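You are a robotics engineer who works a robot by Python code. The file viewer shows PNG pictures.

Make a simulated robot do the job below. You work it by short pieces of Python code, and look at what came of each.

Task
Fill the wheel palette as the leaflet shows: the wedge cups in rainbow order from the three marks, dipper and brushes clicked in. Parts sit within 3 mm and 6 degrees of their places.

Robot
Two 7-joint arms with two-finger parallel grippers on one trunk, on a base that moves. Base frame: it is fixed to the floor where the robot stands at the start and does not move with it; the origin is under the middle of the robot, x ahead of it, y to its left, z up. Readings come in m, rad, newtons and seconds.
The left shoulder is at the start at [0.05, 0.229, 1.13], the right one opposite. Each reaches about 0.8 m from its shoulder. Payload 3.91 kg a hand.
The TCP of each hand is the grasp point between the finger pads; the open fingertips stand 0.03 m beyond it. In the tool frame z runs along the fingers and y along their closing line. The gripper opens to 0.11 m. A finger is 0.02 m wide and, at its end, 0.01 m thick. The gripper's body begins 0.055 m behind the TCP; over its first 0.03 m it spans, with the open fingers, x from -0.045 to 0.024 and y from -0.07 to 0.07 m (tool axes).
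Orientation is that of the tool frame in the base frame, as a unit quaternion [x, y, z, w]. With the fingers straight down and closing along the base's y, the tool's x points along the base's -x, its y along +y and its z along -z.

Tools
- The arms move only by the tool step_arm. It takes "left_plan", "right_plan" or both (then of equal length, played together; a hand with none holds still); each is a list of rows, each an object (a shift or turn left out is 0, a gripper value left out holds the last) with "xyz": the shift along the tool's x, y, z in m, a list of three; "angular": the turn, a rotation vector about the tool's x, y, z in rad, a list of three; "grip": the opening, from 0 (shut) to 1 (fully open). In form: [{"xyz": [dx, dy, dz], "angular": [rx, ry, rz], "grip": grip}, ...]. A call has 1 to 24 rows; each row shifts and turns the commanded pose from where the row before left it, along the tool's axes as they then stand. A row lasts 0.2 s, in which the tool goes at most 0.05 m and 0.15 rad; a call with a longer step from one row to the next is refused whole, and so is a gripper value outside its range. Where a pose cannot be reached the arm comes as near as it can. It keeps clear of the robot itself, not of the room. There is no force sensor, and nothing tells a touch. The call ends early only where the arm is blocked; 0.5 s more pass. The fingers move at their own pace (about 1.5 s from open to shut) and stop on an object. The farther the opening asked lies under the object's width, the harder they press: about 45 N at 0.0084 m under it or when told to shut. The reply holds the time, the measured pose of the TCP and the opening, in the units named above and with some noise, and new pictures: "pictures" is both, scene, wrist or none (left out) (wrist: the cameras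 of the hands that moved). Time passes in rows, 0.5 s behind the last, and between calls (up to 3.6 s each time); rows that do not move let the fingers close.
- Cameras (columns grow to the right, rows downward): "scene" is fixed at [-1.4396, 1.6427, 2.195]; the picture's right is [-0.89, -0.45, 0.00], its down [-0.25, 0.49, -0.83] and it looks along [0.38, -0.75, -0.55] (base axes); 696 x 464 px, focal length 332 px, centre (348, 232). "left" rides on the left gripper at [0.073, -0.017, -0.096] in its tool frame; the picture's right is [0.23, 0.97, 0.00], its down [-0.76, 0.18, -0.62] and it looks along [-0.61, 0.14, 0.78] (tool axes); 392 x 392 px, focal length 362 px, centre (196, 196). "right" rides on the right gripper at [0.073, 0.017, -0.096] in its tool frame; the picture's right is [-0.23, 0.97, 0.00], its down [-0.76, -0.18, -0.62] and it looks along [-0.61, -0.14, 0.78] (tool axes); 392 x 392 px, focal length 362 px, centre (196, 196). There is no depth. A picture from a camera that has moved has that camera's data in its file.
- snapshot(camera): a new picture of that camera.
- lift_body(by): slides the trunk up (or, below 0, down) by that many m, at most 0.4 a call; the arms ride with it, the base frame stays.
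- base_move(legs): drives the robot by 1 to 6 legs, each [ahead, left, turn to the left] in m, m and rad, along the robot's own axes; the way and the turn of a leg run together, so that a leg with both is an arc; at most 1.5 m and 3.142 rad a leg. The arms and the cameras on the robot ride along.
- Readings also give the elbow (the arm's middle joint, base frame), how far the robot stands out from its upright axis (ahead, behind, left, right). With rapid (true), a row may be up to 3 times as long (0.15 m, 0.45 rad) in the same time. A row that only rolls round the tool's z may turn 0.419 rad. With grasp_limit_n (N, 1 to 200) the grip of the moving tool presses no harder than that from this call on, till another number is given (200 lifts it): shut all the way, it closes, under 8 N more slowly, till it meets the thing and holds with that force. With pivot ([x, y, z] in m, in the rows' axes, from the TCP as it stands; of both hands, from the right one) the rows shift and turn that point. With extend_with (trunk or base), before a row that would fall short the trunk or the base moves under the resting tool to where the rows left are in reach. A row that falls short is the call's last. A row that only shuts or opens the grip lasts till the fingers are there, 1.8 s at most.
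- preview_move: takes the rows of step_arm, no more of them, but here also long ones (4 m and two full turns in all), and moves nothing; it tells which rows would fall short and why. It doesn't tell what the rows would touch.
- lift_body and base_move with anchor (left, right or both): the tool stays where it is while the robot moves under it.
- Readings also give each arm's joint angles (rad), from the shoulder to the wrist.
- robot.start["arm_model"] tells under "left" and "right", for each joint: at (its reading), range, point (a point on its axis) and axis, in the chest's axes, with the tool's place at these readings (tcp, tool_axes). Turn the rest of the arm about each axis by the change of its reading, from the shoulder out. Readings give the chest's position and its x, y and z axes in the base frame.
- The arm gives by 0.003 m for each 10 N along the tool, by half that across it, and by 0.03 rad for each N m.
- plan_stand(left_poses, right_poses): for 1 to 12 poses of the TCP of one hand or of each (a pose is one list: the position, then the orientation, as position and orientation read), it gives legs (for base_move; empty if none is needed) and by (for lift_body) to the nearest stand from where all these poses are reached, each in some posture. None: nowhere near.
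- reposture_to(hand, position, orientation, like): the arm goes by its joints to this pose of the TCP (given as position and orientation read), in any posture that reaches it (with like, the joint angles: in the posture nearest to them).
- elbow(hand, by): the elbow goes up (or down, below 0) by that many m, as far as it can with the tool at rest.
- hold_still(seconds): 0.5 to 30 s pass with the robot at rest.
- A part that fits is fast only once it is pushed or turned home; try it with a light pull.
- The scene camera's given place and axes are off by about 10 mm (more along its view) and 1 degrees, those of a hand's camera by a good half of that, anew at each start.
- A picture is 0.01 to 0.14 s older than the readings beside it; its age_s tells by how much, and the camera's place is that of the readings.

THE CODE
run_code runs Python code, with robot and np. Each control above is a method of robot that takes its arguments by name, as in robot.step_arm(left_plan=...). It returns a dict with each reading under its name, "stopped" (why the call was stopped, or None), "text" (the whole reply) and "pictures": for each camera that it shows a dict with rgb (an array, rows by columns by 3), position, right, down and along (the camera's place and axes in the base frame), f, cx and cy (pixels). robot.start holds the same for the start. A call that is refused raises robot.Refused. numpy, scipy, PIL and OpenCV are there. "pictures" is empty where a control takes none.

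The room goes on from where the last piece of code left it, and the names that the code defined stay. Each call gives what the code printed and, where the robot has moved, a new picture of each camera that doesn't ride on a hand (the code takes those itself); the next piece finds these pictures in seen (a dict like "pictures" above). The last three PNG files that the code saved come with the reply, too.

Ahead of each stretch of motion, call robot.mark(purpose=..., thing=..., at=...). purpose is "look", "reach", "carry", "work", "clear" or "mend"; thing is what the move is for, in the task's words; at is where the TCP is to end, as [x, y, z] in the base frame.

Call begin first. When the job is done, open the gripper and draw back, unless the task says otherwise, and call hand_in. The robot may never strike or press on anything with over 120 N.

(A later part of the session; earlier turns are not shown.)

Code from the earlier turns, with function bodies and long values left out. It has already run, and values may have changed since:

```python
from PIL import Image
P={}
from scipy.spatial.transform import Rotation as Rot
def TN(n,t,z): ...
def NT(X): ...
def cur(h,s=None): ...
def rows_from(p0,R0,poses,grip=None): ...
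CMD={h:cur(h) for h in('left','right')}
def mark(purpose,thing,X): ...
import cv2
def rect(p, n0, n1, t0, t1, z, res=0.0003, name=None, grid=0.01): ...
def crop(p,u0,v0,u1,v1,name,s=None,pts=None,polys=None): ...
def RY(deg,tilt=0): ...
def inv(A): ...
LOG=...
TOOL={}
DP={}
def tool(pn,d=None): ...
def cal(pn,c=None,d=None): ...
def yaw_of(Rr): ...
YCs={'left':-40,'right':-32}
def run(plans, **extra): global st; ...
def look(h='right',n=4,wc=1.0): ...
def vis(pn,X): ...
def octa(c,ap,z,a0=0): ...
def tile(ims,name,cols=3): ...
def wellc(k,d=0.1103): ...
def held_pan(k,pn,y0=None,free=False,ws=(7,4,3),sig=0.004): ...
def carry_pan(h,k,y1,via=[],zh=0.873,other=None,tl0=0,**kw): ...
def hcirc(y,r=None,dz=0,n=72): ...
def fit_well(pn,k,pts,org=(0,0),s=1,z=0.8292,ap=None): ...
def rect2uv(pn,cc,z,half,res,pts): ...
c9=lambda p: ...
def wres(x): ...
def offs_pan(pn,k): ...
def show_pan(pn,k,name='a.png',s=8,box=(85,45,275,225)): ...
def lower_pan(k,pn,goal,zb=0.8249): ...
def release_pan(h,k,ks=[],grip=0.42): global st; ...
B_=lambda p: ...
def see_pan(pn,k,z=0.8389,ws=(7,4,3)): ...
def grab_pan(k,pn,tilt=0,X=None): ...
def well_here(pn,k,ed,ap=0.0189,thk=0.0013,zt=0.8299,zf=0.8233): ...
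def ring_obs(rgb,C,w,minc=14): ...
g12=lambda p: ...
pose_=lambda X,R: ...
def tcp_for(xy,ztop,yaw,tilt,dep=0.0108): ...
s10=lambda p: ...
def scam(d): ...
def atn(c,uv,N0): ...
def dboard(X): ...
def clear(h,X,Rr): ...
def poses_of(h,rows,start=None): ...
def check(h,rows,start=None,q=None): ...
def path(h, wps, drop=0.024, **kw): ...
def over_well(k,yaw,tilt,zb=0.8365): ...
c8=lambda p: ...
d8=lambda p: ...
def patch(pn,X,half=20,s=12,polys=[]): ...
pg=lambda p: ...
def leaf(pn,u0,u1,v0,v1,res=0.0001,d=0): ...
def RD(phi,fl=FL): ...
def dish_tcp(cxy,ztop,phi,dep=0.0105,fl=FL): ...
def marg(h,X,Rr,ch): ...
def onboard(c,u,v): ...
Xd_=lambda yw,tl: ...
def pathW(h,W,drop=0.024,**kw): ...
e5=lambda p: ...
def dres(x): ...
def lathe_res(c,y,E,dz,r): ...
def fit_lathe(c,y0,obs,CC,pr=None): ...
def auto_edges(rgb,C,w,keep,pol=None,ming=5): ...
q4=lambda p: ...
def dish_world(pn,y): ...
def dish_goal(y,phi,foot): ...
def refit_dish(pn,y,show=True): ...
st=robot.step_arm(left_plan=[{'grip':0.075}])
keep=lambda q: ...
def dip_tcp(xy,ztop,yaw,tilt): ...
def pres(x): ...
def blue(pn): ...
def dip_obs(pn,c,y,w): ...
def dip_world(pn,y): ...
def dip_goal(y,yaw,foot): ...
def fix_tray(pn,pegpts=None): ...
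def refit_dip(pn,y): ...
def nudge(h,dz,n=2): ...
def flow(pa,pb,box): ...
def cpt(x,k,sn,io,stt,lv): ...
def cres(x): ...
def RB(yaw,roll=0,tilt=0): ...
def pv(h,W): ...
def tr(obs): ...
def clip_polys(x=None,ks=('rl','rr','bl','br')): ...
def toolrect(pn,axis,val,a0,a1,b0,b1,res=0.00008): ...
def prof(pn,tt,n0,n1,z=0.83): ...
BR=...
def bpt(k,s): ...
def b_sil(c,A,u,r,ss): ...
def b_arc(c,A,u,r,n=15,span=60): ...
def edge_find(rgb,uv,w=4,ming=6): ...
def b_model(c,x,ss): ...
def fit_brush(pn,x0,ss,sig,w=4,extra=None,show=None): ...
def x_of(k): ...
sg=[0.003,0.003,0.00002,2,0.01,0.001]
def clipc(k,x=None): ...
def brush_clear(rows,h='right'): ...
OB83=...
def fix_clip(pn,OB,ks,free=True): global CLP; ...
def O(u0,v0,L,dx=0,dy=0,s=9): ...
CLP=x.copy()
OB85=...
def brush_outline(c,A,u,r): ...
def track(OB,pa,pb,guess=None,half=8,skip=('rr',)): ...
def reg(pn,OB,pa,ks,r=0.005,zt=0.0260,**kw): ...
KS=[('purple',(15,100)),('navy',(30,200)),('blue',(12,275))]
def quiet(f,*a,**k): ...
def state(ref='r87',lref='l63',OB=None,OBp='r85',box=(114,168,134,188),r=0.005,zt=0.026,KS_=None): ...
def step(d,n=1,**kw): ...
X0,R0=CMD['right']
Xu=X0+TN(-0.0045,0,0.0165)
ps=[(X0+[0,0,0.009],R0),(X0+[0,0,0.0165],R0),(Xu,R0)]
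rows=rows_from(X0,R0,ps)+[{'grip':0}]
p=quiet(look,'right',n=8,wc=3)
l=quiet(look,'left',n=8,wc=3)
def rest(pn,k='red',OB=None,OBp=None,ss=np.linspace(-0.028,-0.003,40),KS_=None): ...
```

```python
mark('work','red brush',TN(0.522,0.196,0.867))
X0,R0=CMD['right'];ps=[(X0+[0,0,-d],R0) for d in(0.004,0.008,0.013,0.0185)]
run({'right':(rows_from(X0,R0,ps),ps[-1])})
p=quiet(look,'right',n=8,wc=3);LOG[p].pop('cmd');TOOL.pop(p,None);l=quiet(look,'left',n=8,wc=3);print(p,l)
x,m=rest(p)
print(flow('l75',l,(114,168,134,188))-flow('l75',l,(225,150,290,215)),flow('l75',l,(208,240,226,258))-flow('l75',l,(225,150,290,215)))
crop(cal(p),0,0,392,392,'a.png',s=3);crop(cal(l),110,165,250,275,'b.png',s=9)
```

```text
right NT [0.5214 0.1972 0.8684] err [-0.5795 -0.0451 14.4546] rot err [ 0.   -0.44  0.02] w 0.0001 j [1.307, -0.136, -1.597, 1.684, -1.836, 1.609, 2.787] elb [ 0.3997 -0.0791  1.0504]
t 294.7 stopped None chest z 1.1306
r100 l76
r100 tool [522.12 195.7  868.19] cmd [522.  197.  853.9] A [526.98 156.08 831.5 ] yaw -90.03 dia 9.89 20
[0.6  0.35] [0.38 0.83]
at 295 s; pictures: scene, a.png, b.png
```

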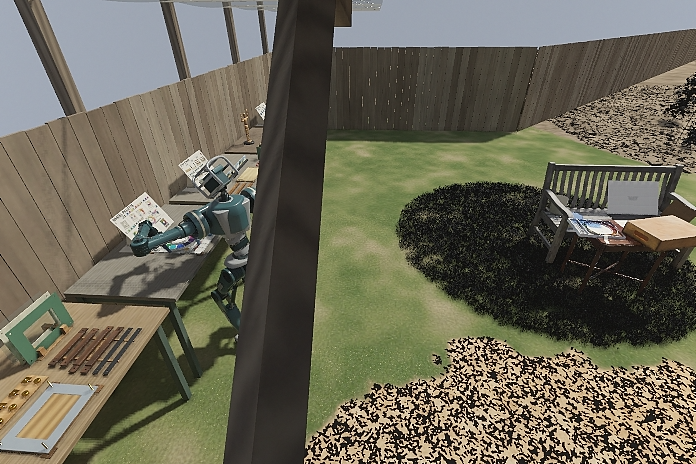

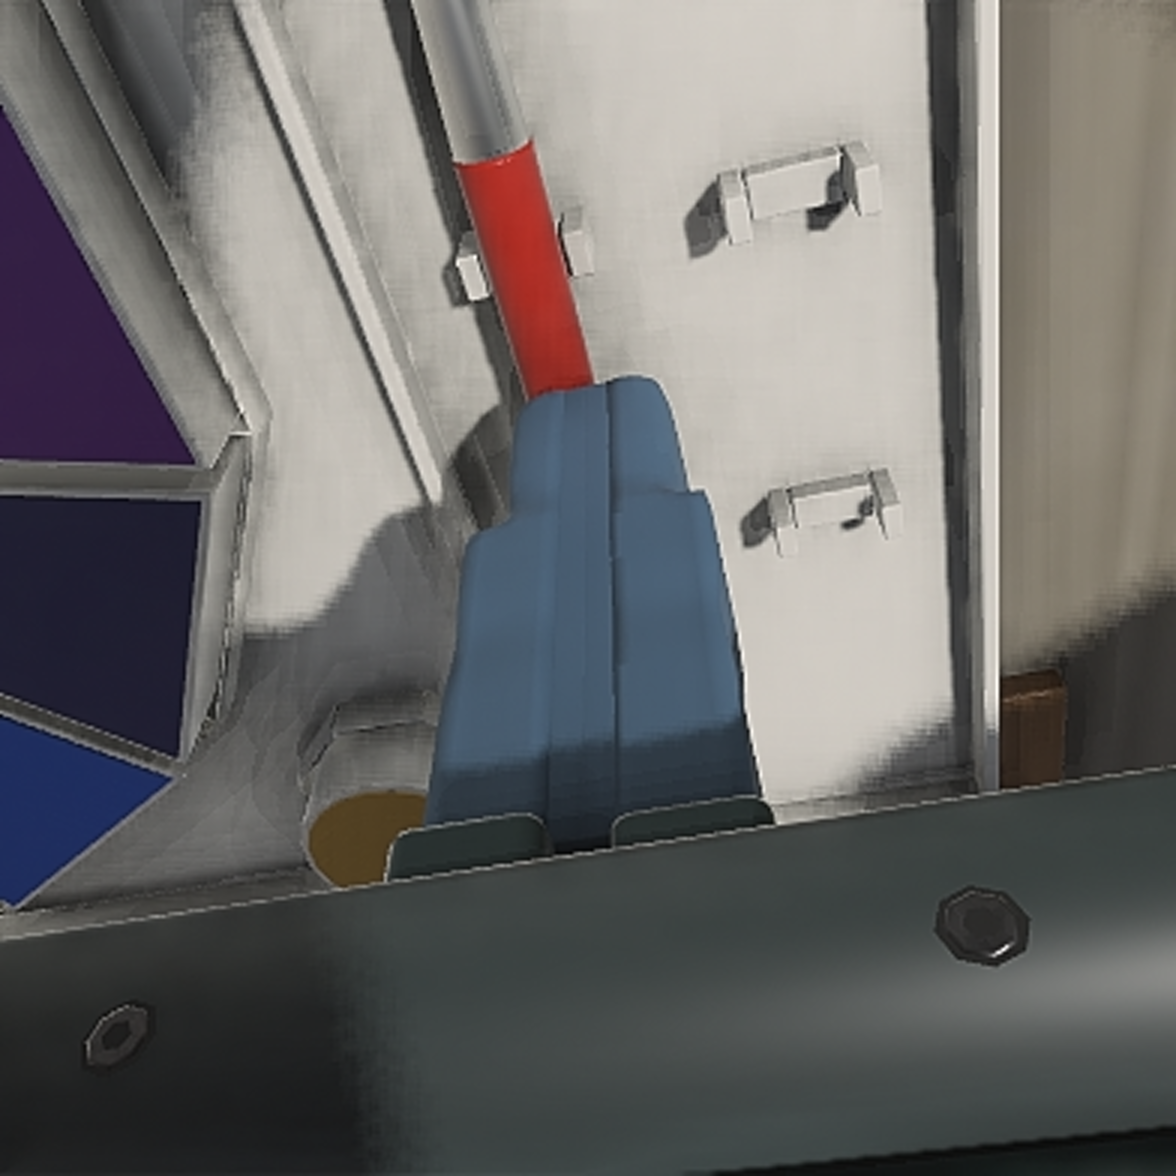

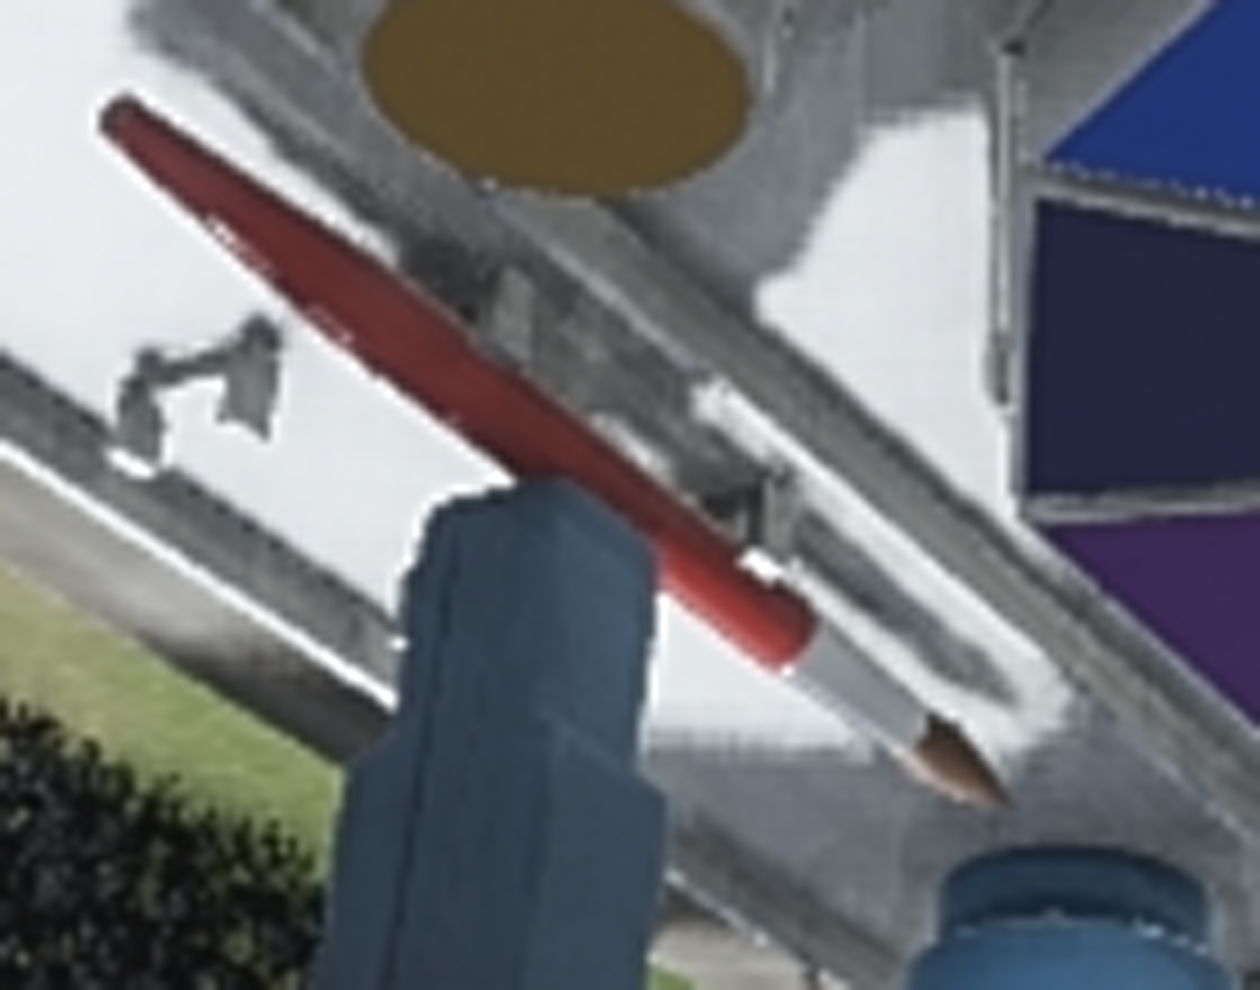

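```python
mark('work','red brush',TN(0.5267,0.196,0.8575))
X0,R0=CMD['right'];Xc=TN(0.5268,0.197,0.8725)
ps=[(X0+[0,0,0.011],R0),(X0+[0,0,0.0185],R0),(Xc,R0),(Xc+[0,0,-0.008],R0),(Xc+[0,0,-0.014],R0)]
rows=rows_from(X0,R0,ps);rows[1]['grip']=0.0;rows[2]['grip']=0.15
quiet(run,{'right':(rows[:3],ps[2])});print(st['right_grip_width'])
assert st['right_grip_width']>0.0145
quiet(run,{'right':(rows[3:],ps[-1])})
p=quiet(look,'right',n=8,wc=3);LOG[p].pop('cmd');TOOL.pop(p,None);l=quiet(look,'left',n=8,wc=3);print(p,l)
x,m=rest(p,OB=OB85,OBp='r85',ss=np.linspace(-0.026,-0.003,40))
crop(cal(p),0,0,392,392,'a.png',s=3)
```

```text
0.0161
r101 l77
r101 tool [527.33 196.02 859.07] cmd [526.8 197.  858.5] A [527.01 155.86 831.5 ] yaw -90.06 dia 10.01 18
at 297 s; pictures: scene, a.png
```

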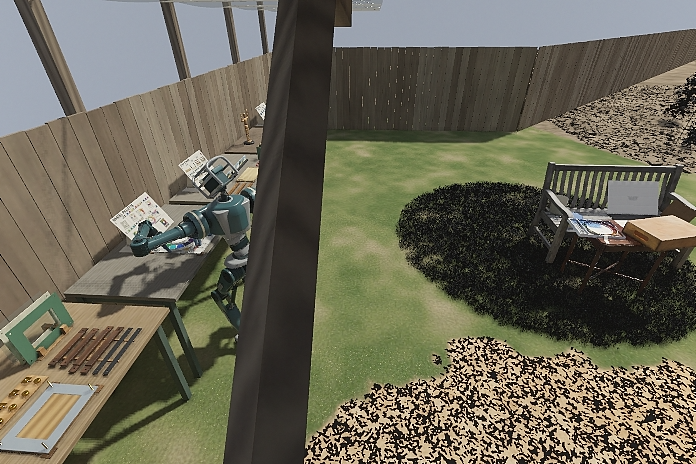

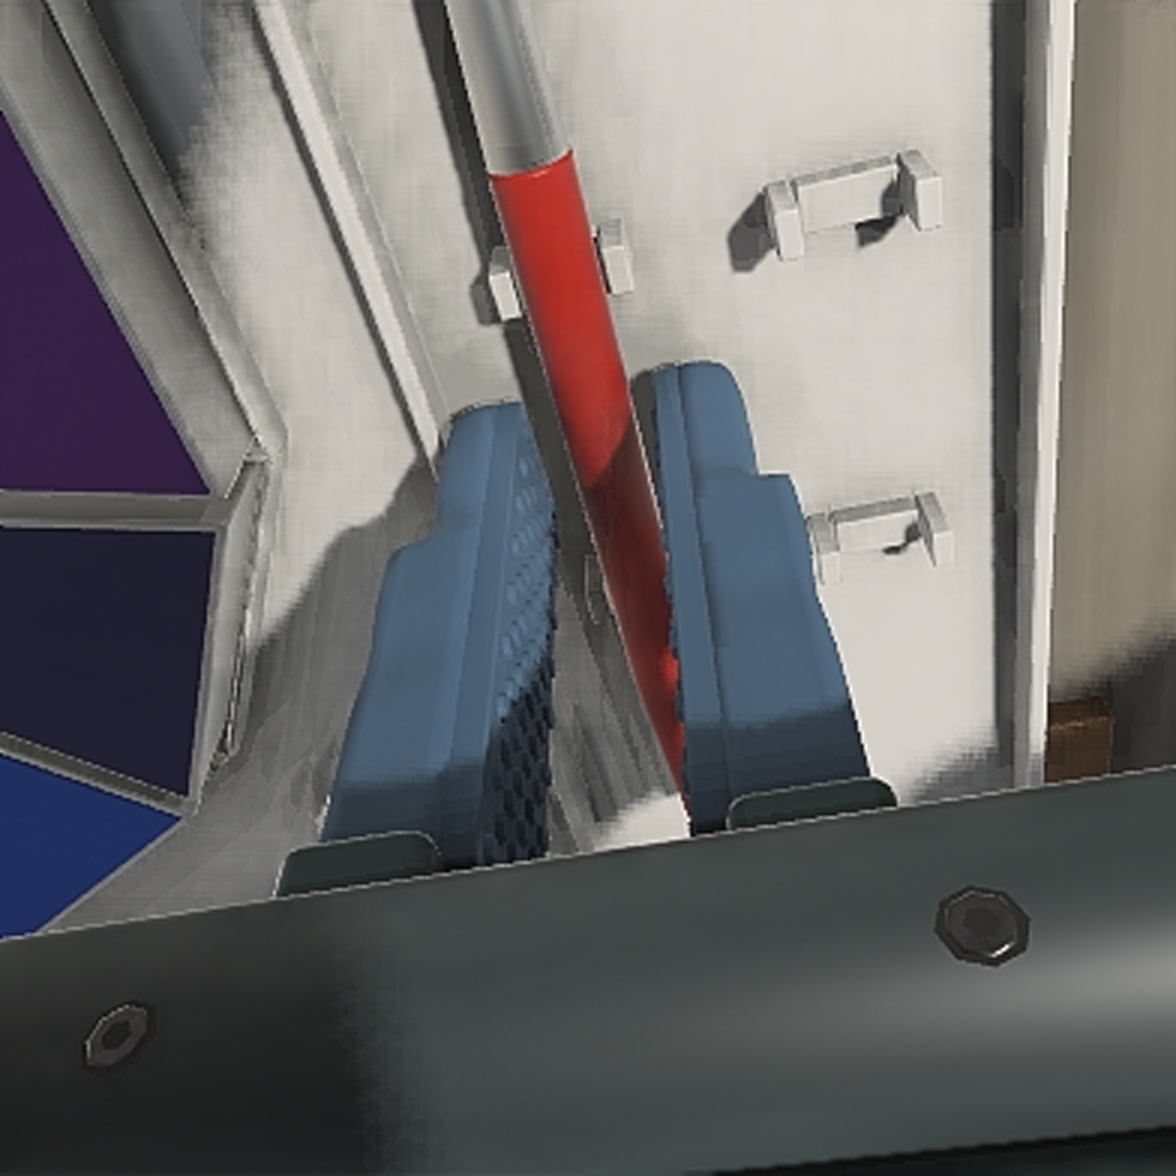

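```python
X0,R0=CMD['right'];ps=[(X0+TN(-0.0004,0,-0.0012),R0)]
quiet(run,{'right':(rows_from(X0,R0,ps)+[{'grip':0}],ps[-1])},grasp_limit_n=1.5)
p0,l0=state(ref='r101',lref='l77')
step((0,0,0.005),n=2);p1,l1=state(ref=p0,lref=l0)
ims=[patch(p,clipc('rr')+[0,0,0.003],half=40,s=9) for p in(p0,p1)]+[patch(p,clipc('rl')+[0,0,0.003],half=45,s=8) for p in(l0,l1)]
Image.fromarray(np.vstack([np.hstack(ims[:2]),np.hstack(ims[2:])])).save('a.png')
```

```text
r102 l78 cmd [526.4 197.  857.3] tool [526.59 195.28 855.96] yaw 90.17 A [527.24 156.33 830.03] w 0.0088 inhand [-2.03  6.38] end [0.25 0.15]
r103 l79 cmd [526.4 197.  862.3] tool [526.51 195.26 861.08] yaw 90.18 A [527.14 156.37 835.1 ] w 0.0088 inhand [ 0.26 -0.13] end [-1.73  4.94]
at 298 s; pictures: scene, a.png
```

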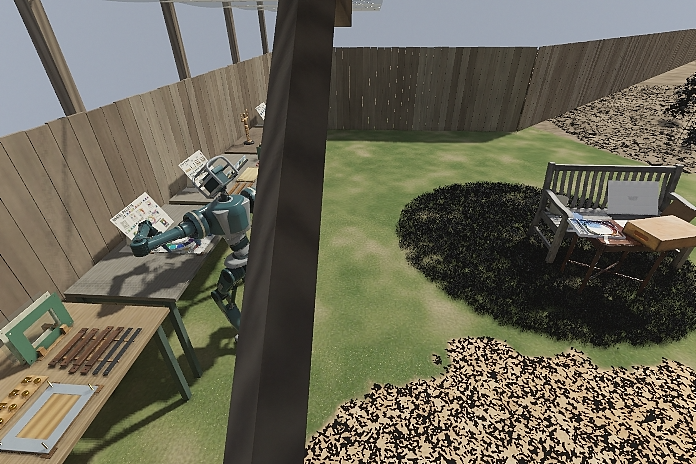

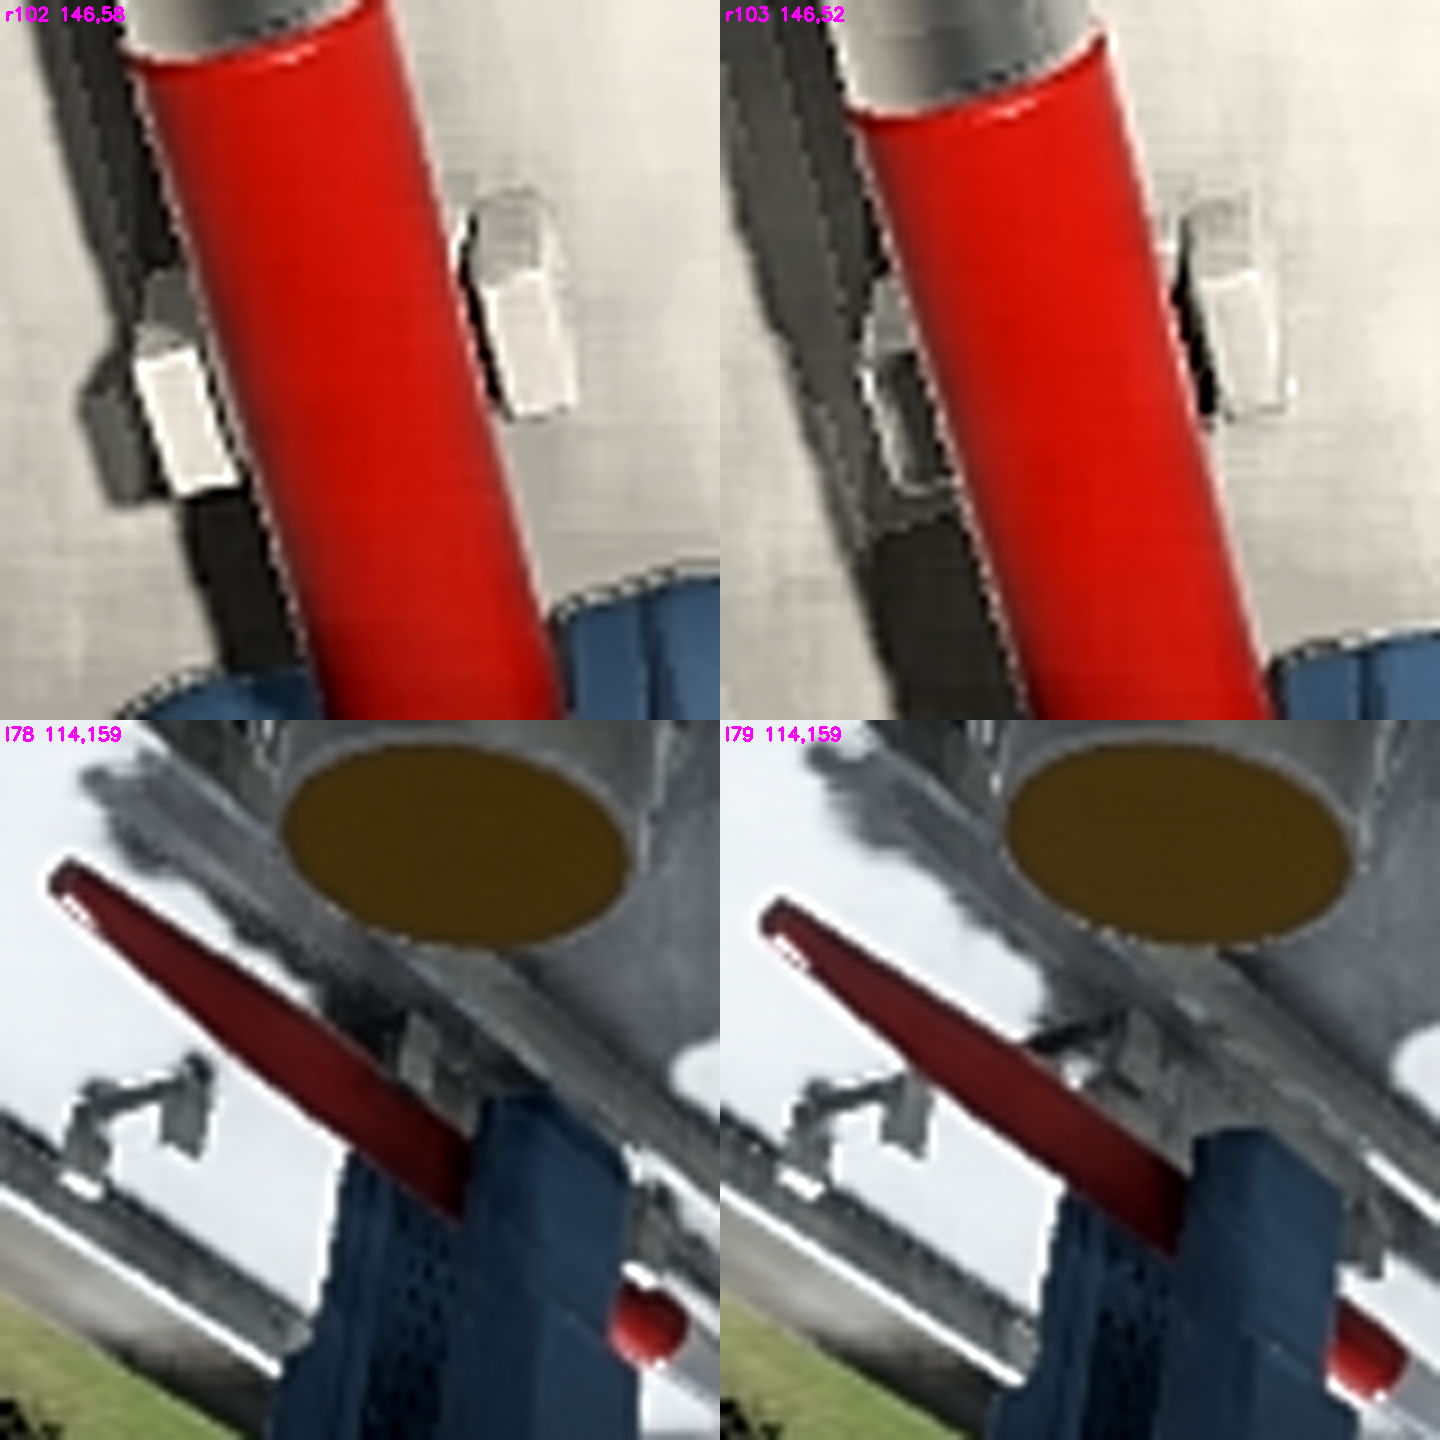

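```python
def relpos(pn,ref='r92'):
    # brush against the two posts of the near clip, from image shifts alone
    a=P[ref]['rgb'].astype(np.float32);b=P[pn]['rgb'].astype(np.float32)
    def sh(box,ch,mask=None):
        u0,v0,u1,v1=box;A=ch(a);B=ch(b);T=A[v0:v1,u0:u1];S=B[max(v0-14,0):v1+14,u0-14:u1+14]
        r=cv2.matchTemplate(S,T,cv2.TM_CCOEFF_NORMED);j,i=np.unravel_index(r.argmax(),r.shape)
        W=np.array([[1,0,u0-14+i],[0,1,max(v0-14,0)+j]],np.float32);cc,W=cv2.findTransformECC(T.copy(),B,W,cv2.MOTION_TRANSLATION,(3,100,1e-6),None,1);return W[:,2]-[u0,v0]
    g=lambda x:x.mean(2);red=lambda x:x[...,0]-x[...,1]
    return sh((158,50,196,72),red),sh((250,45,320,95),g)
for pn in ['r85','r87','r88']+['r%d'%i for i in range(90,103)]:
    c=cal(pn);x,m,e=quiet(fit_brush,pn,[CLP[0],0.1564,0.8315,-90,0,0.005],np.linspace(-0.012,-0.002,40),[0.003,0.003,0.00002,0.05,0.01,0.00002],w=6)
    print(pn,'A',(x[:2]*1000).round(2),'tool',(NT(tool(pn)[0])*1000).round(2),'cmd',(NT(LOG[pn]['cmd'][0])*1000).round(1) if 'cmd' in LOG[pn] else '',LOG[pn]['w'])
ims=[rect(cal(pn),0.516,0.538,0.15,0.178,0.8322,res=0.00007,grid=0) for pn in ['r%d'%i for i in(85,87,88,90,91,92,93,94,95,96,98,99,100,101,102,103)]]
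for im,i in zip(ims,(85,87,88,90,91,92,93,94,95,96,98,99,100,101,102,103)):cv2.putText(im,str(i),(5,25),0,0.8,(255,0,255),2)
Image.fromarray(np.vstack([np.hstack(ims[i:i+4]) for i in range(0,16,4)])).save('a.png')
```

```text
r85 A [526.92 156.11] tool [526.45 195.37 858.08] cmd  0.0086
r87 A [526.78 157.68] tool [526.36 196.99 857.72] cmd  0.0086
r88 A [527.   157.83] tool [526.6  197.06 857.82] cmd  0.0086
r90 A [526.91 156.46] tool [526.5  195.59 858.02] cmd  0.0086
r91 A [526.91 156.41] tool [526.51 195.62 857.79] cmd  0.0086
r92 A [526.98 156.49] tool [526.55 195.74 857.69] cmd  0.0086
r93 A [527.15 156.62] tool [526.63 195.82 857.19] cmd  0.0086
r94 A [527.23 156.79] tool [526.74 196.   856.88] cmd  0.0086
r95 A [526.74 156.81] tool [526.34 196.15 856.22] cmd  0.0096
r96 A [527.05 156.91] tool [526.49 196.13 856.44] cmd  0.0096
r97 A [527.14 157.57] tool [526.37 196.22 858.27] cmd  0.0096
r98 A [526.62 156.1 ] tool [525.45 195.18 854.92] cmd  0.0156
r99 A [526.68 156.15] tool [522.11 196.17 871.89] cmd  0.0001
r100 A [526.97 156.09] tool [522.12 195.7  868.19] cmd  0.0001
r101 A [527.   155.88] tool [527.33 196.02 859.07] cmd  0.0161
r102 A [527.01 155.91] tool [526.59 195.28 855.96] cmd  0.0088
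at 298 s; pictures: a.png
```

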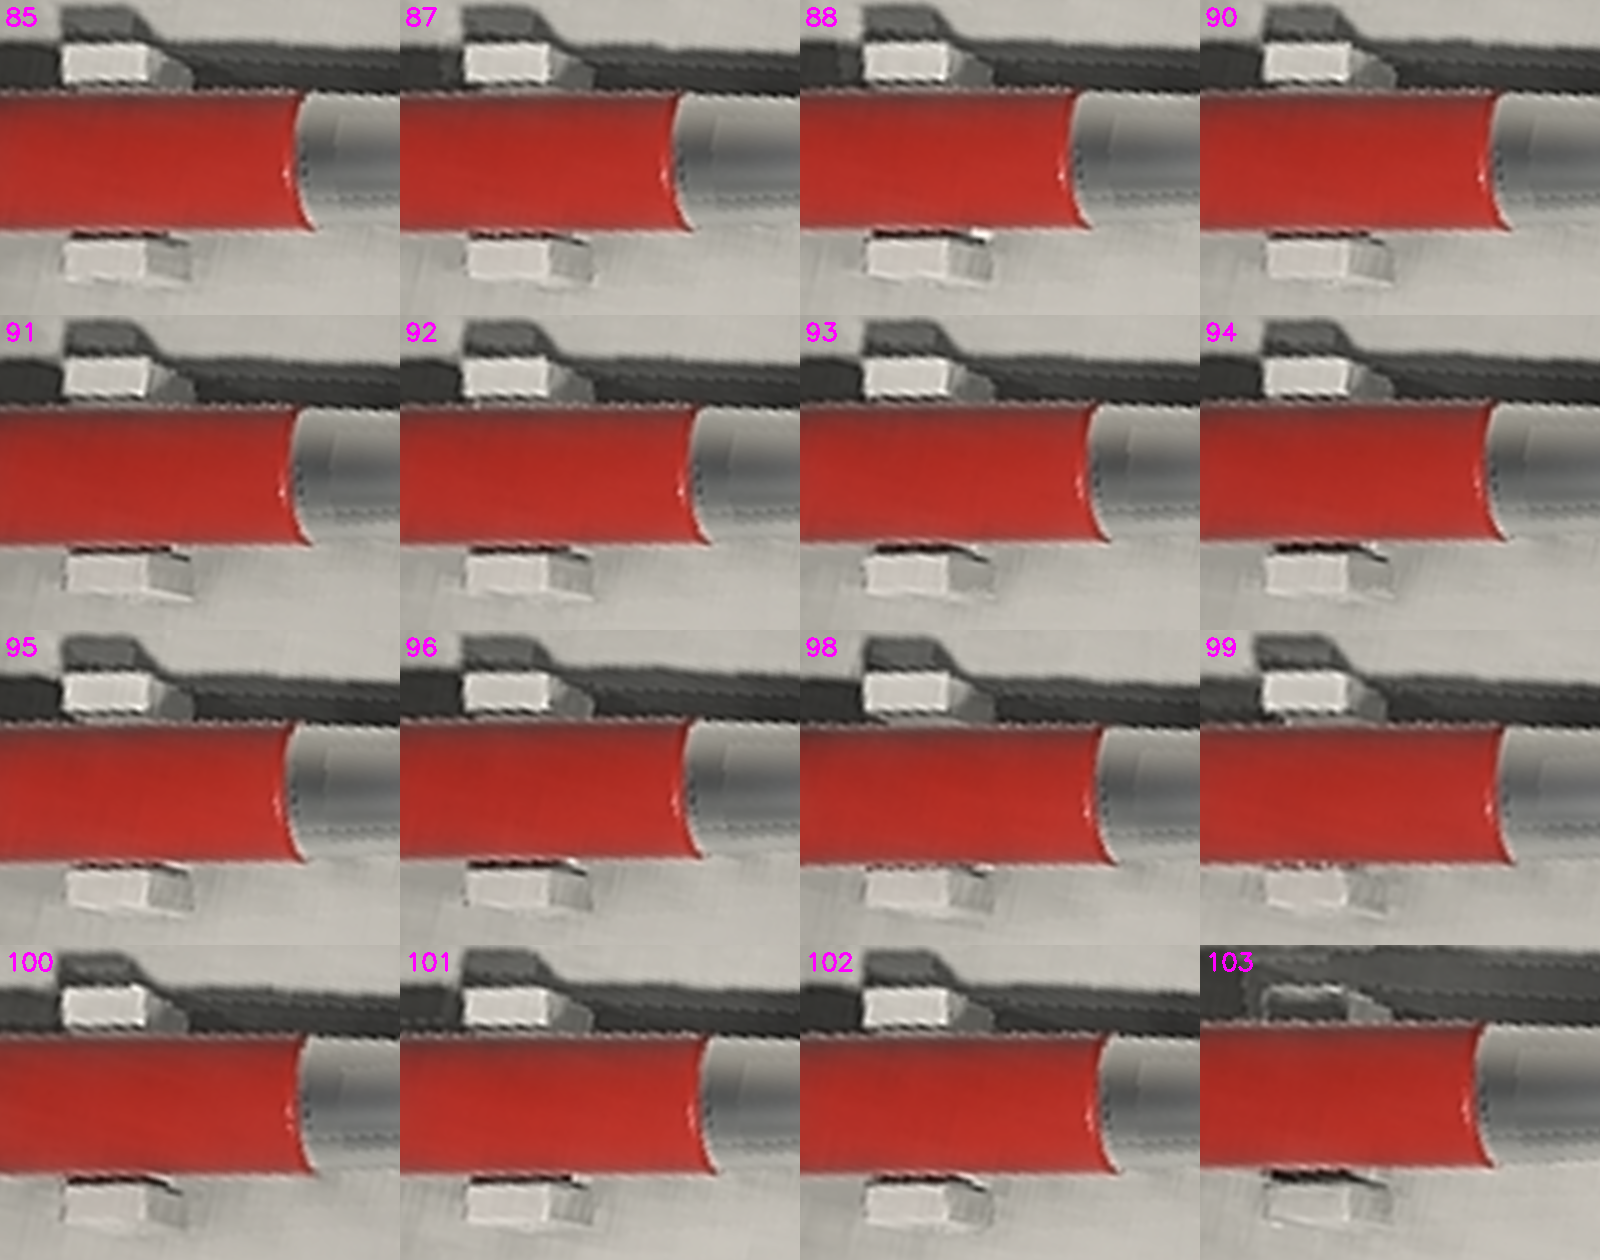

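```python
mark('mend','red brush',TN(0.5267,0.196,0.857))
X0,R0=CMD['right'];Xs=TN(0.5264,0.1975,0.8573);Xu=TN(0.522,0.1975,0.8724)
ps=[(Xs+[0,0,0.002],R0),(Xs,R0)]
quiet(run,{'right':(rows_from(X0,R0,ps)+[{'grip':0.145}],ps[-1])},grasp_limit_n=40)
X0,R0=CMD['right'];ps=[(X0+[0,0,0.008],R0),(X0+[0,0,0.0151],R0),(Xu,R0)]
quiet(run,{'right':(rows_from(X0,R0,ps)+[{'grip':0}],ps[-1])})
def pics():
    p=quiet(look,'right',n=8,wc=3);LOG[p].pop('cmd');TOOL.pop(p,None);l=quiet(look,'left',n=8,wc=3);return p,l
p,l=pics();x,m=rest(p)
assert abs(x[1]-0.1564)<0.0012 and abs(x[0]-0.5269)<0.001
mark('work','red brush',TN(0.522,0.196,0.868))
X0,R0=CMD['right'];ps=[(X0+[0,0,-d],R0) for d in(0.004,0.008,0.013,0.0185)]
run({'right':(rows_from(X0,R0,ps),ps[-1])})
p,l=pics();x,m=rest(p)
```

```text
r104 tool [521.68 196.14 870.99] cmd [522.  197.5 872.4] A [527.2  156.15 831.5 ] yaw -89.93 dia 9.88 11
right NT [0.521  0.1985 0.8682] err [-1.3135  0.5022 14.3   ] rot err [ 0.16 -0.82  0.18] w 0.0 j [1.306, -0.134, -1.599, 1.691, -1.841, 1.606, 2.793] elb [ 0.4023 -0.0781  1.0517]
t 302.0 stopped None chest z 1.1301
r105 tool [521.25 196.25 867.85] cmd [522.  197.5 853.9] A [527.19 156.19 831.5 ] yaw -89.93 dia 9.90 14
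at 302 s; pictures: scene
```

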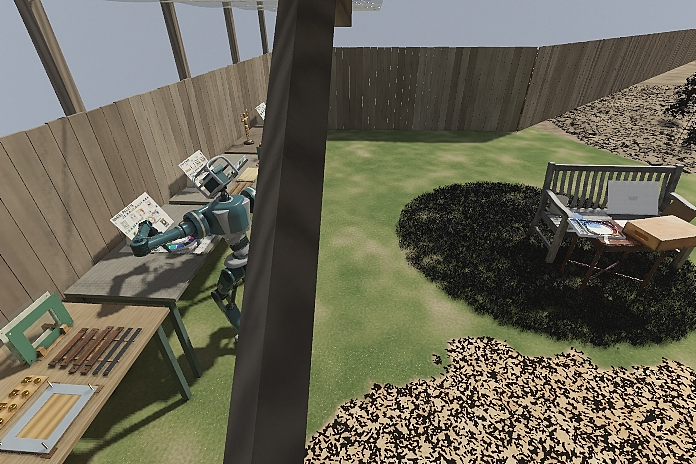

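```python
mark('work','red brush',TN(0.5267,0.196,0.858))
X0,R0=CMD['right'];Xc=TN(0.5266,0.1975,0.8725)
ps=[(X0+[0,0,0.011],R0),(X0+[0,0,0.0185],R0),(Xc,R0),(Xc+[0,0,-0.008],R0),(Xc+[0,0,-0.0145],R0)]
rows=rows_from(X0,R0,ps);rows[2]['grip']=0.15
quiet(run,{'right':(rows[:3],ps[2])})
assert st['right_grip_width']>0.0145
quiet(run,{'right':(rows[3:],ps[-1])})
p,l=pics();x,m=rest(p,OB=OB85,OBp='r85',ss=np.linspace(-0.026,-0.003,40))
quiet(run,{'right':([{'grip':0.0094/0.11}],CMD['right'])},grasp_limit_n=2)
p0,l0=pics();x,m=rest(p0,OB=OB85,OBp='r85',ss=np.linspace(-0.026,-0.003,40));print(st['right_grip_width'])
```

```text
r106 tool [526.03 196.37 857.21] cmd [526.6 197.5 858. ] A [527.08 155.89 831.5 ] yaw -89.86 dia 9.96 16
r107 tool [526.3  196.62 856.84] cmd [526.6 197.5 858. ] A [527.07 155.89 831.5 ] yaw -89.91 dia 9.94 19
0.0095
at 304 s; pictures: scene
```

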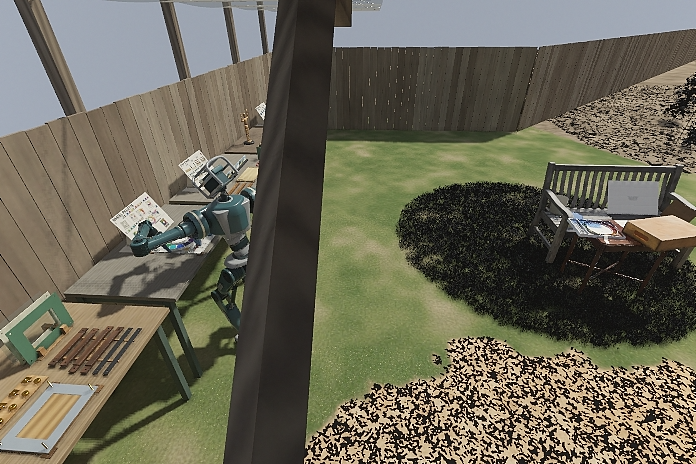

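```python
step((0,0,0.004),n=2);p1,l1=pics();x,m=rest(p1,OB=OB85,OBp='r85',ss=np.linspace(-0.026,-0.003,40))
print(st['right_grip_width'],'inhand',flow(p0,p1,(165,50,185,70)),'end',(flow(l0,l1,(114,168,134,188))-flow(l0,l1,(225,150,290,215))).round(2))
ims=[patch(p,clipc('rr')+[0,0,0.003],half=40,s=9) for p in(p0,p1)]+[patch(p,clipc('rl')+[0,0,0.003],half=45,s=8) for p in(l0,l1)]
Image.fromarray(np.vstack([np.hstack(ims[:2]),np.hstack(ims[2:])])).save('a.png')
```

```text
r108 tool [526.47 196.61 860.28] cmd [526.6 197.5 862. ] A [527.4  156.89 831.5 ] yaw -89.95 dia 10.10 20
0.0094 inhand [ 0.48 -0.3 ] end [-1.29  3.28]
at 305 s; pictures: scene, a.png
```

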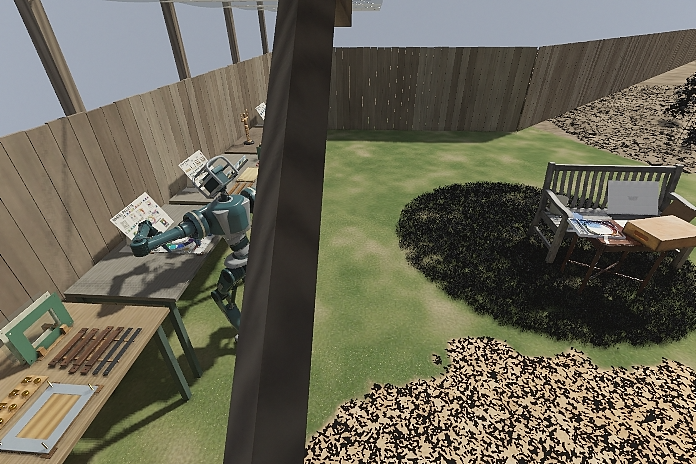

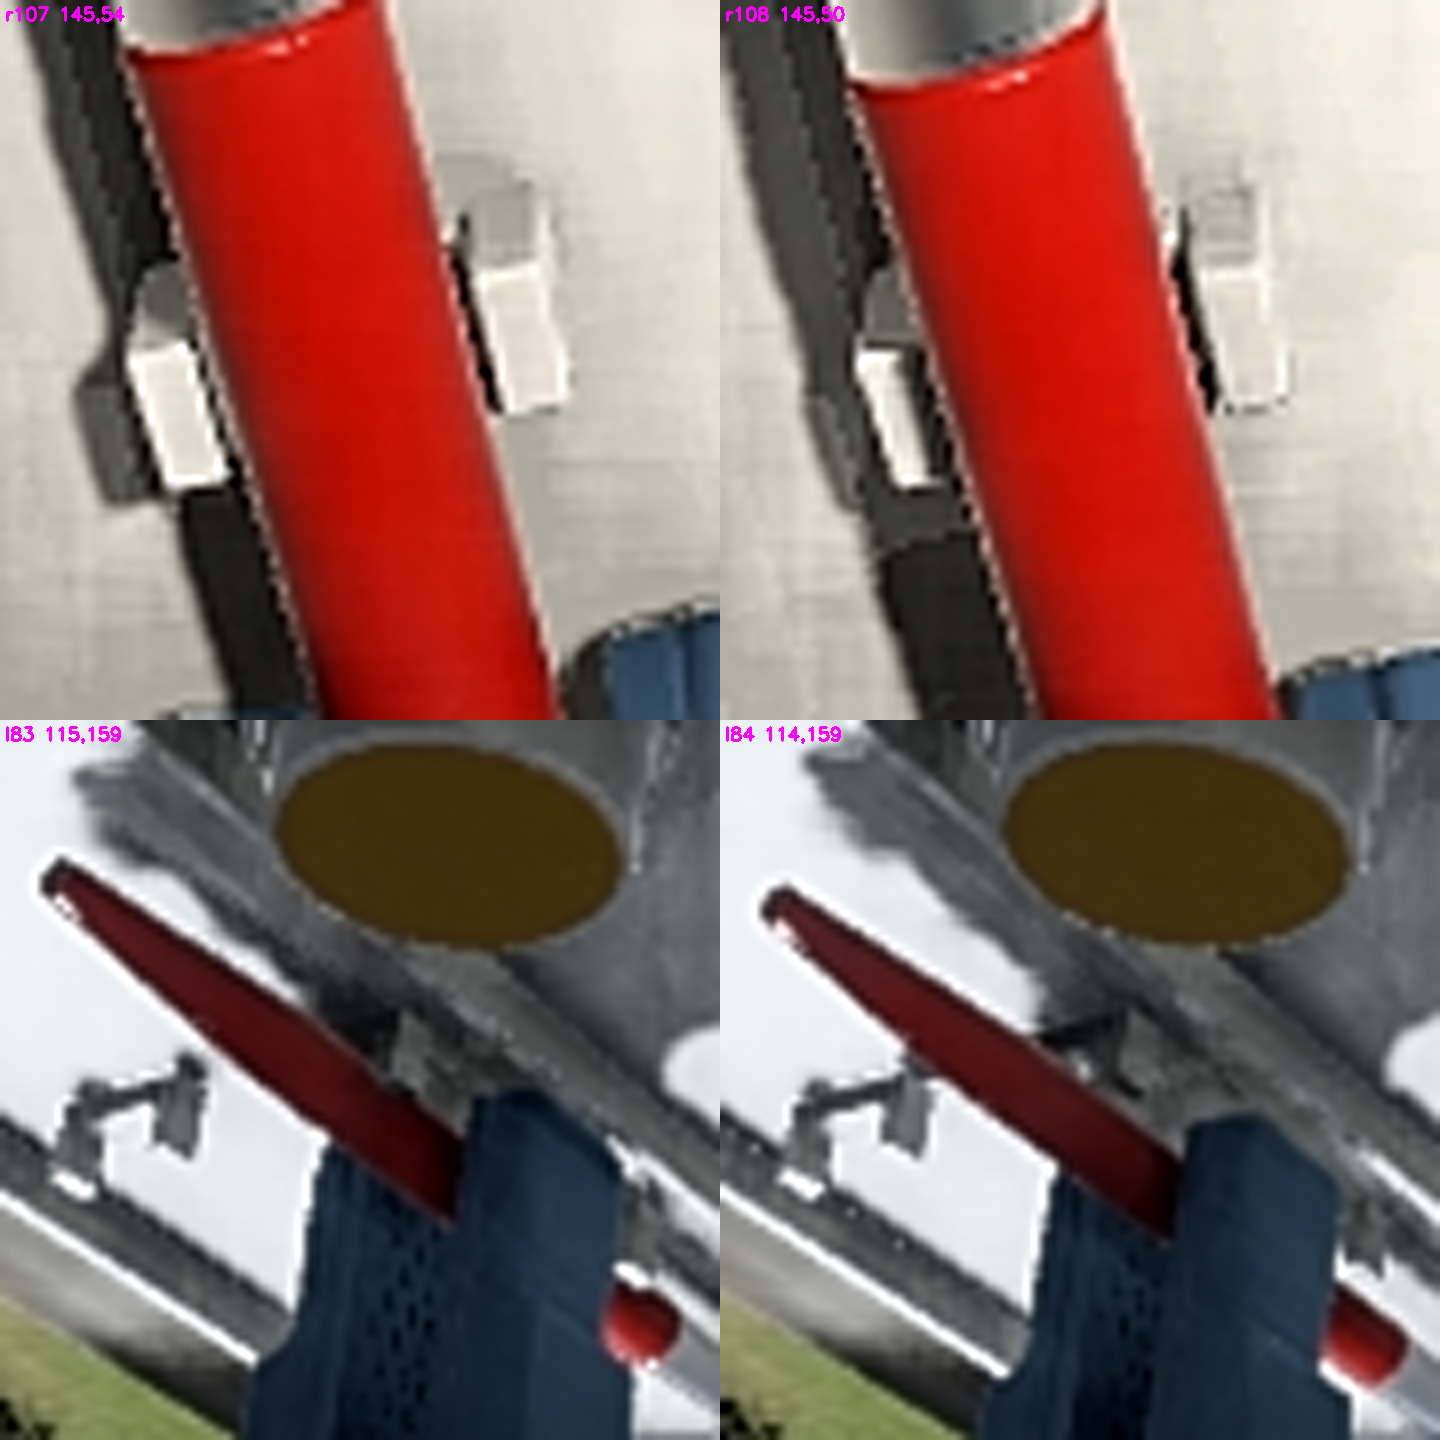

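```python
def red_edges(pn,vs):
    a=P[pn]['rgb'].astype(np.float32);ch=(a[...,0]-0.5*(a[...,1]+a[...,2]))/(a.sum(2)/3+10);out=[]
    for v in vs:
        row=ch[v,150:225];hi=np.percentile(row,85);th_=0.5*hi;idx=np.where(row>th_)[0];i0,i1=idx[0],idx[-1]
        l=i0-(row[i0]-th_)/(row[i0]-row[i0-1]);r=i1+(row[i1]-th_)/(row[i1]-row[i1+1]);out.append((150.5+l,150.5+r))
    return np.array(out)
def inhand_y(pn,zt):
    vs=np.arange(72,122);E=red_edges(pn,vs);c=cal(pn);Xp,Rt=tool(pn);res=[]
    for j in(0,1):
        p=np.polyfit(vs+0.5,E[:,j],1);uv=np.stack([np.polyval(p,[75,120]),[75,120]],1)
        d=((uv[:,0]-196)/c['f'])[:,None]*c['right']+((uv[:,1]-196)/c['f'])[:,None]*c['down']+c['along'];d=d@Rt;o=(c['position']-Xp)@Rt
        res.append((o+d*((zt-o[2])/d[:,2])[:,None])[:,1])
    return (np.mean(res,0)*1000).round(2),((res[1]-res[0]).mean()*1000).round(2)
for pn,zt in [('r84',26.2),('r85',26.3),('r86',26.2),('r87',26.2),('r88',26.2),('r89',26.2),('r90',26.2),('r92',26.2),('r93',25.7),('r94',25.4),('r95',24.75),('r96',24.75),('r97',24.75),('r101',27.55),('r102',24.5),('r103',24.6),('r106',25.7),('r107',25.35),('r108',25.55)]:
    y,w=inhand_y(pn,zt/1000);print(pn,'y in hand',y,'width',w,'world n',(NT(tool(pn)[0])[0]*1000-y.mean()).round(2),LOG[pn]['w'])
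```

```text
r84 y in hand [-0.1  -0.06] width 8.83 world n 527.22 0.0086
r85 y in hand [-0.08 -0.05] width 8.85 world n 526.52 0.0086
r86 y in hand [-0.09 -0.05] width 8.81 world n 526.15 0.0086
r87 y in hand [-0.03 -0.02] width 8.85 world n 526.38 0.0086
r88 y in hand [ 0.02 -0.04] width 8.89 world n 526.61 0.0086
r89 y in hand [-0.08 -0.06] width 8.84 world n 526.5 0.0095
r90 y in hand [-0.06 -0.04] width 8.84 world n 526.55 0.0086
r92 y in hand [-0.03 -0.05] width 8.85 world n 526.59 0.0086
r93 y in hand [-0.04 -0.03] width 8.81 world n 526.66 0.0086
r94 y in hand [-0.09 -0.05] width 8.78 world n 526.81 0.0086
r95 y in hand [-0.12 -0.04] width 8.81 world n 526.42 0.0096
r96 y in hand [-0.08 -0.07] width 8.88 world n 526.56 0.0096
r97 y in hand [-0.12 -0.08] width 8.85 world n 526.47 0.0096
r101 y in hand [0.79 0.71] width 8.83 world n 526.58 0.0161
r102 y in hand [-0.05 -0.  ] width 8.84 world n 526.62 0.0088
r103 y in hand [-0.07 -0.1 ] width 8.84 world n 526.6 0.0088
r106 y in hand [-0.63 -0.6 ] width 8.84 world n 526.64 0.016
r107 y in hand [-0.3 -0.3] width 8.84 world n 526.6 0.0095
r108 y in hand [-0.14 -0.09] width 8.83 world n 526.59 0.0094
at 305 s; pictures: none, as the robot has not moved
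```

```python
mark('mend','red brush',TN(0.5267,0.197,0.857))
X0,R0=CMD['right'];Xs=TN(0.5264,0.1985,0.8578);Xu=TN(0.5225,0.1975,0.8724)
ps=[(Xs+[0,0,0.0025],R0),(Xs,R0)]
quiet(run,{'right':(rows_from(X0,R0,ps)+[{'grip':0.145}],ps[-1])})
X0,R0=CMD['right'];ps=[(X0+[0,0,0.008],R0),(X0+[0,0,0.0146],R0),(Xu,R0)]
quiet(run,{'right':(rows_from(X0,R0,ps)+[{'grip':0}],ps[-1])},grasp_limit_n=40)
pa,la=pics();x,m=rest(pa)
assert abs(x[1]-0.1564)<0.0018 and abs(x[0]-0.5269)<0.001
mark('work','red brush',TN(0.5225,0.196,0.868))
X0,R0=CMD['right'];ps=[(X0+[0,0,-d],R0) for d in(0.004,0.008,0.013,0.0185)]
run({'right':(rows_from(X0,R0,ps),ps[-1])})
pb,lb=pics();x,m=rest(pb)
mark('clear','red brush',Xu)
step((0,0,0.0205),n=3)
pc,lc=pics();x,m=rest(pc)
for l in(lb,lc):print('end',(flow(la,l,(114,168,134,188))-flow(la,l,(225,150,290,215))).round(2))
```

```text
r109 tool [523.29 195.67 870.75] cmd [522.5 197.5 872.4] A [527.04 157.18 831.5 ] yaw -89.88 dia 10.01 22
right NT [0.5232 0.1982 0.868 ] err [ 0.4254  0.9088 14.1   ] rot err [ 0.16 -0.82  0.18] w 0.0 j [1.307, -0.138, -1.599, 1.682, -1.841, 1.607, 2.787] elb [ 0.3999 -0.0782  1.0528]
t 308.3 stopped None chest z 1.1292
r110 tool [522.9  195.65 868.07] cmd [522.5 197.5 853.9] A [527.02 157.08 831.5 ] yaw -89.96 dia 9.93 21
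r111 tool [522.39 196.34 873.55] cmd [522.5 197.5 874.4] A [527.19 155.91 831.5 ] yaw -89.78 dia 9.93 14
end [0.07 0.29]
end [0.96 0.84]
at 309 s; pictures: scene
```

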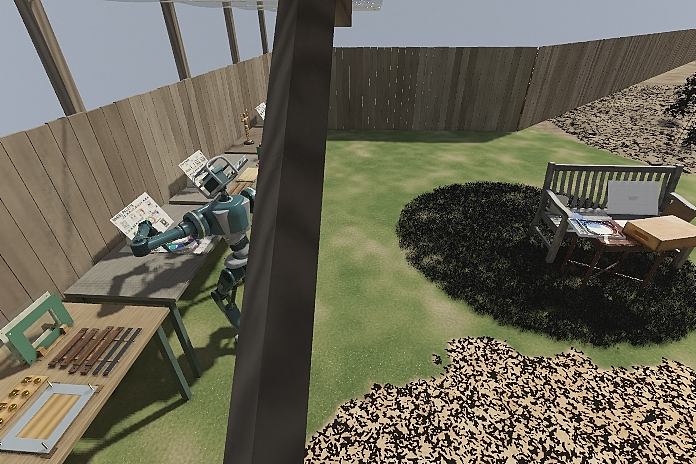

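```python
R0_=Rot.from_matrix(tool('l55')[1])
for pn in ['l53','l54','l55','l56','l57']:
    Rr=Rot.from_matrix(tool(pn)[1]);print(pn,'tool',(NT(tool(pn)[0])*1000).round(2),'rot vs l55',np.degrees(NT((Rr*R0_.inv()).as_rotvec())).round(2),'read rot',np.degrees(NT((LOG[pn]['read'][1]*LOG['l55']['read'][1].inv()).as_rotvec())).round(2),'read vs cmd',np.degrees(NT((LOG[pn]['read'][1]*LOG['l53']['cmd'][1].inv()).as_rotvec())).round(2))
for pn in ['l54','l56','l57']:
    print(pn,'near corner',flow('l55',pn,(40,30,110,120)),'pan',flow('l55',pn,(275,100,385,185)),'far brush',flow('l55',pn,(315,215,385,270)),'dipper in hand',flow('l55',pn,(110,150,240,230)))
```

```text
l53 tool [506.76  54.84 902.87] rot vs l55 [0.32 0.23 0.06] read rot [0.52 0.14 0.2 ] read vs cmd [0.04 0.04 0.19]
l54 tool [508.33  55.13 879.59] rot vs l55 [0.27 0.07 0.03] read rot [0.42 0.03 0.06] read vs cmd [-0.06 -0.07  0.06]
l55 tool [508.26  55.1  879.34] rot vs l55 [0. 0. 0.] read rot [0. 0. 0.] read vs cmd [-0.48 -0.11 -0.01]
l56 tool [508.17  55.1  879.48] rot vs l55 [0.18 0.02 0.02] read rot [ 0.31 -0.05  0.02] read vs cmd [-0.17 -0.15  0.01]
l57 tool [508.21  55.27 879.63] rot vs l55 [0.41 0.1  0.02] read rot [0.51 0.1  0.05] read vs cmd [ 0.03 -0.01  0.04]
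l54 near corner [-0.29 -0.04] pan [-0.42 -0.01] far brush [-0.25  0.22] dipper in hand [-0.03  0.02]
l56 near corner [-0.05 -0.13] pan [-0.02  0.03] far brush [-0.13 -0.05] dipper in hand [-0.06  0.01]
l57 near corner [-0.15  0.51] pan [-0.51  0.4 ] far brush [-0.18  1.05] dipper in hand [0.08 0.2 ]
at 309 s; pictures: none, as the robot has not moved
```

```python
BR['black'].update(a=-10.57);a=np.radians(-10.57);BR['black']['E']=np.array([0.671,-0.0978])-0.1145*np.array([np.cos(a),np.sin(a)])
Xg=bpt('black',0.075)+[0,0,0.026];print(NT(Xg));n0,t0,z0=NT(Xg+[0,0,0.023])
n1,t1,_=NT(CMD['right'][0])
W=[(TN(n1+0.003,t1-0.003,0.925),RY(-268)),(TN(0.56,0.10,0.95),RY(-245)),(TN(0.615,-0.04,0.94),RY(-205)),(TN(n0,t0,z0),RY(-190.57))]
rows,end,ok=pathW('right',W,drop=0.022);assert ok
print([NT(p[0]).round(3).tolist()+[round(yaw_of(p[1]))] for p in poses_of('right',rows)])
for i,r in enumerate(rows):r['grip']=0 if i<2 else min(0.26,0.06*(i-1))
mark('reach','black brush',Xg)
run({'right':(rows,end)},grasp_limit_n=40);YCs['right']=-190.5
pr=look('right',n=8,wc=1.5);pl=look('left',n=8,wc=3);print(pr,pl)
xb,m,e=fit_brush(pr,x_of('black'),np.linspace(-0.07,-0.003,50),sg,w=6)
c=cal(pr);crop(c,0,0,392,392,'a.png',s=3,polys=[np.vstack([q,q[::-1]]) for q in m])
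crop(cal(pl),60,140,300,310,'b.png',s=6)
```

```text
[ 0.6322 -0.0906  0.8575]
rows 14 leaflet 0.198 fence 0.409 forearm 0.286 joint margin 0.22 q [ 1.55  0.22 -1.74  1.18 -1.52  1.4   0.54]
every row is in reach
[[0.524, 0.196, 0.9, 91], [0.531, 0.178, 0.926, 95], [0.542, 0.148, 0.937, 103], [0.554, 0.116, 0.945, 111], [0.565, 0.086, 0.948, 119], [0.576, 0.058, 0.947, 127], [0.587, 0.031, 0.945, 135], [0.598, 0.003, 0.943, 143], [0.609, -0.024, 0.94, 151], [0.619, -0.052, 0.93, 158], [0.628, -0.08, 0.911, 166], [0.632, -0.091, 0.899, 169], [0.632, -0.091, 0.886, 169], [0.632, -0.091, 0.881, 169]]
right NT [ 0.6327 -0.0922  0.8791] err [ 1.0937 -1.3579 -1.4   ] rot err [-0.33 -0.15 -0.12] w 0.0283 j [1.415, 0.229, -1.513, 1.18, -1.724, 1.536, 0.539] elb [ 0.3424 -0.1761  1.085 ]
t 312.6 stopped None chest z 1.1304
r112 pic [-1.4 -0.2  0.7] [-0.38  0.19 -0.34] read [ 0.5 -1.7 -1.4] [-0.36 -0.01 -0.12]
l88 pic [-0.7 -0.5 -0.7] [-0.19  0.13  0.15] read [-0.  -0.5  1.1] [-0.2   0.08  0.2 ]
r112 l88
r112 A [ 0.6716 -0.0955  0.8315] yaw -10.65 pitch 0.00 dia 12.02 n [50, 50, 15] rms px 0.35
   in tool: A [39.81 -3.3  48.78] u [ 1.     -0.0015 -0.0003]
at 313 s; pictures: scene, a.png, b.png
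```

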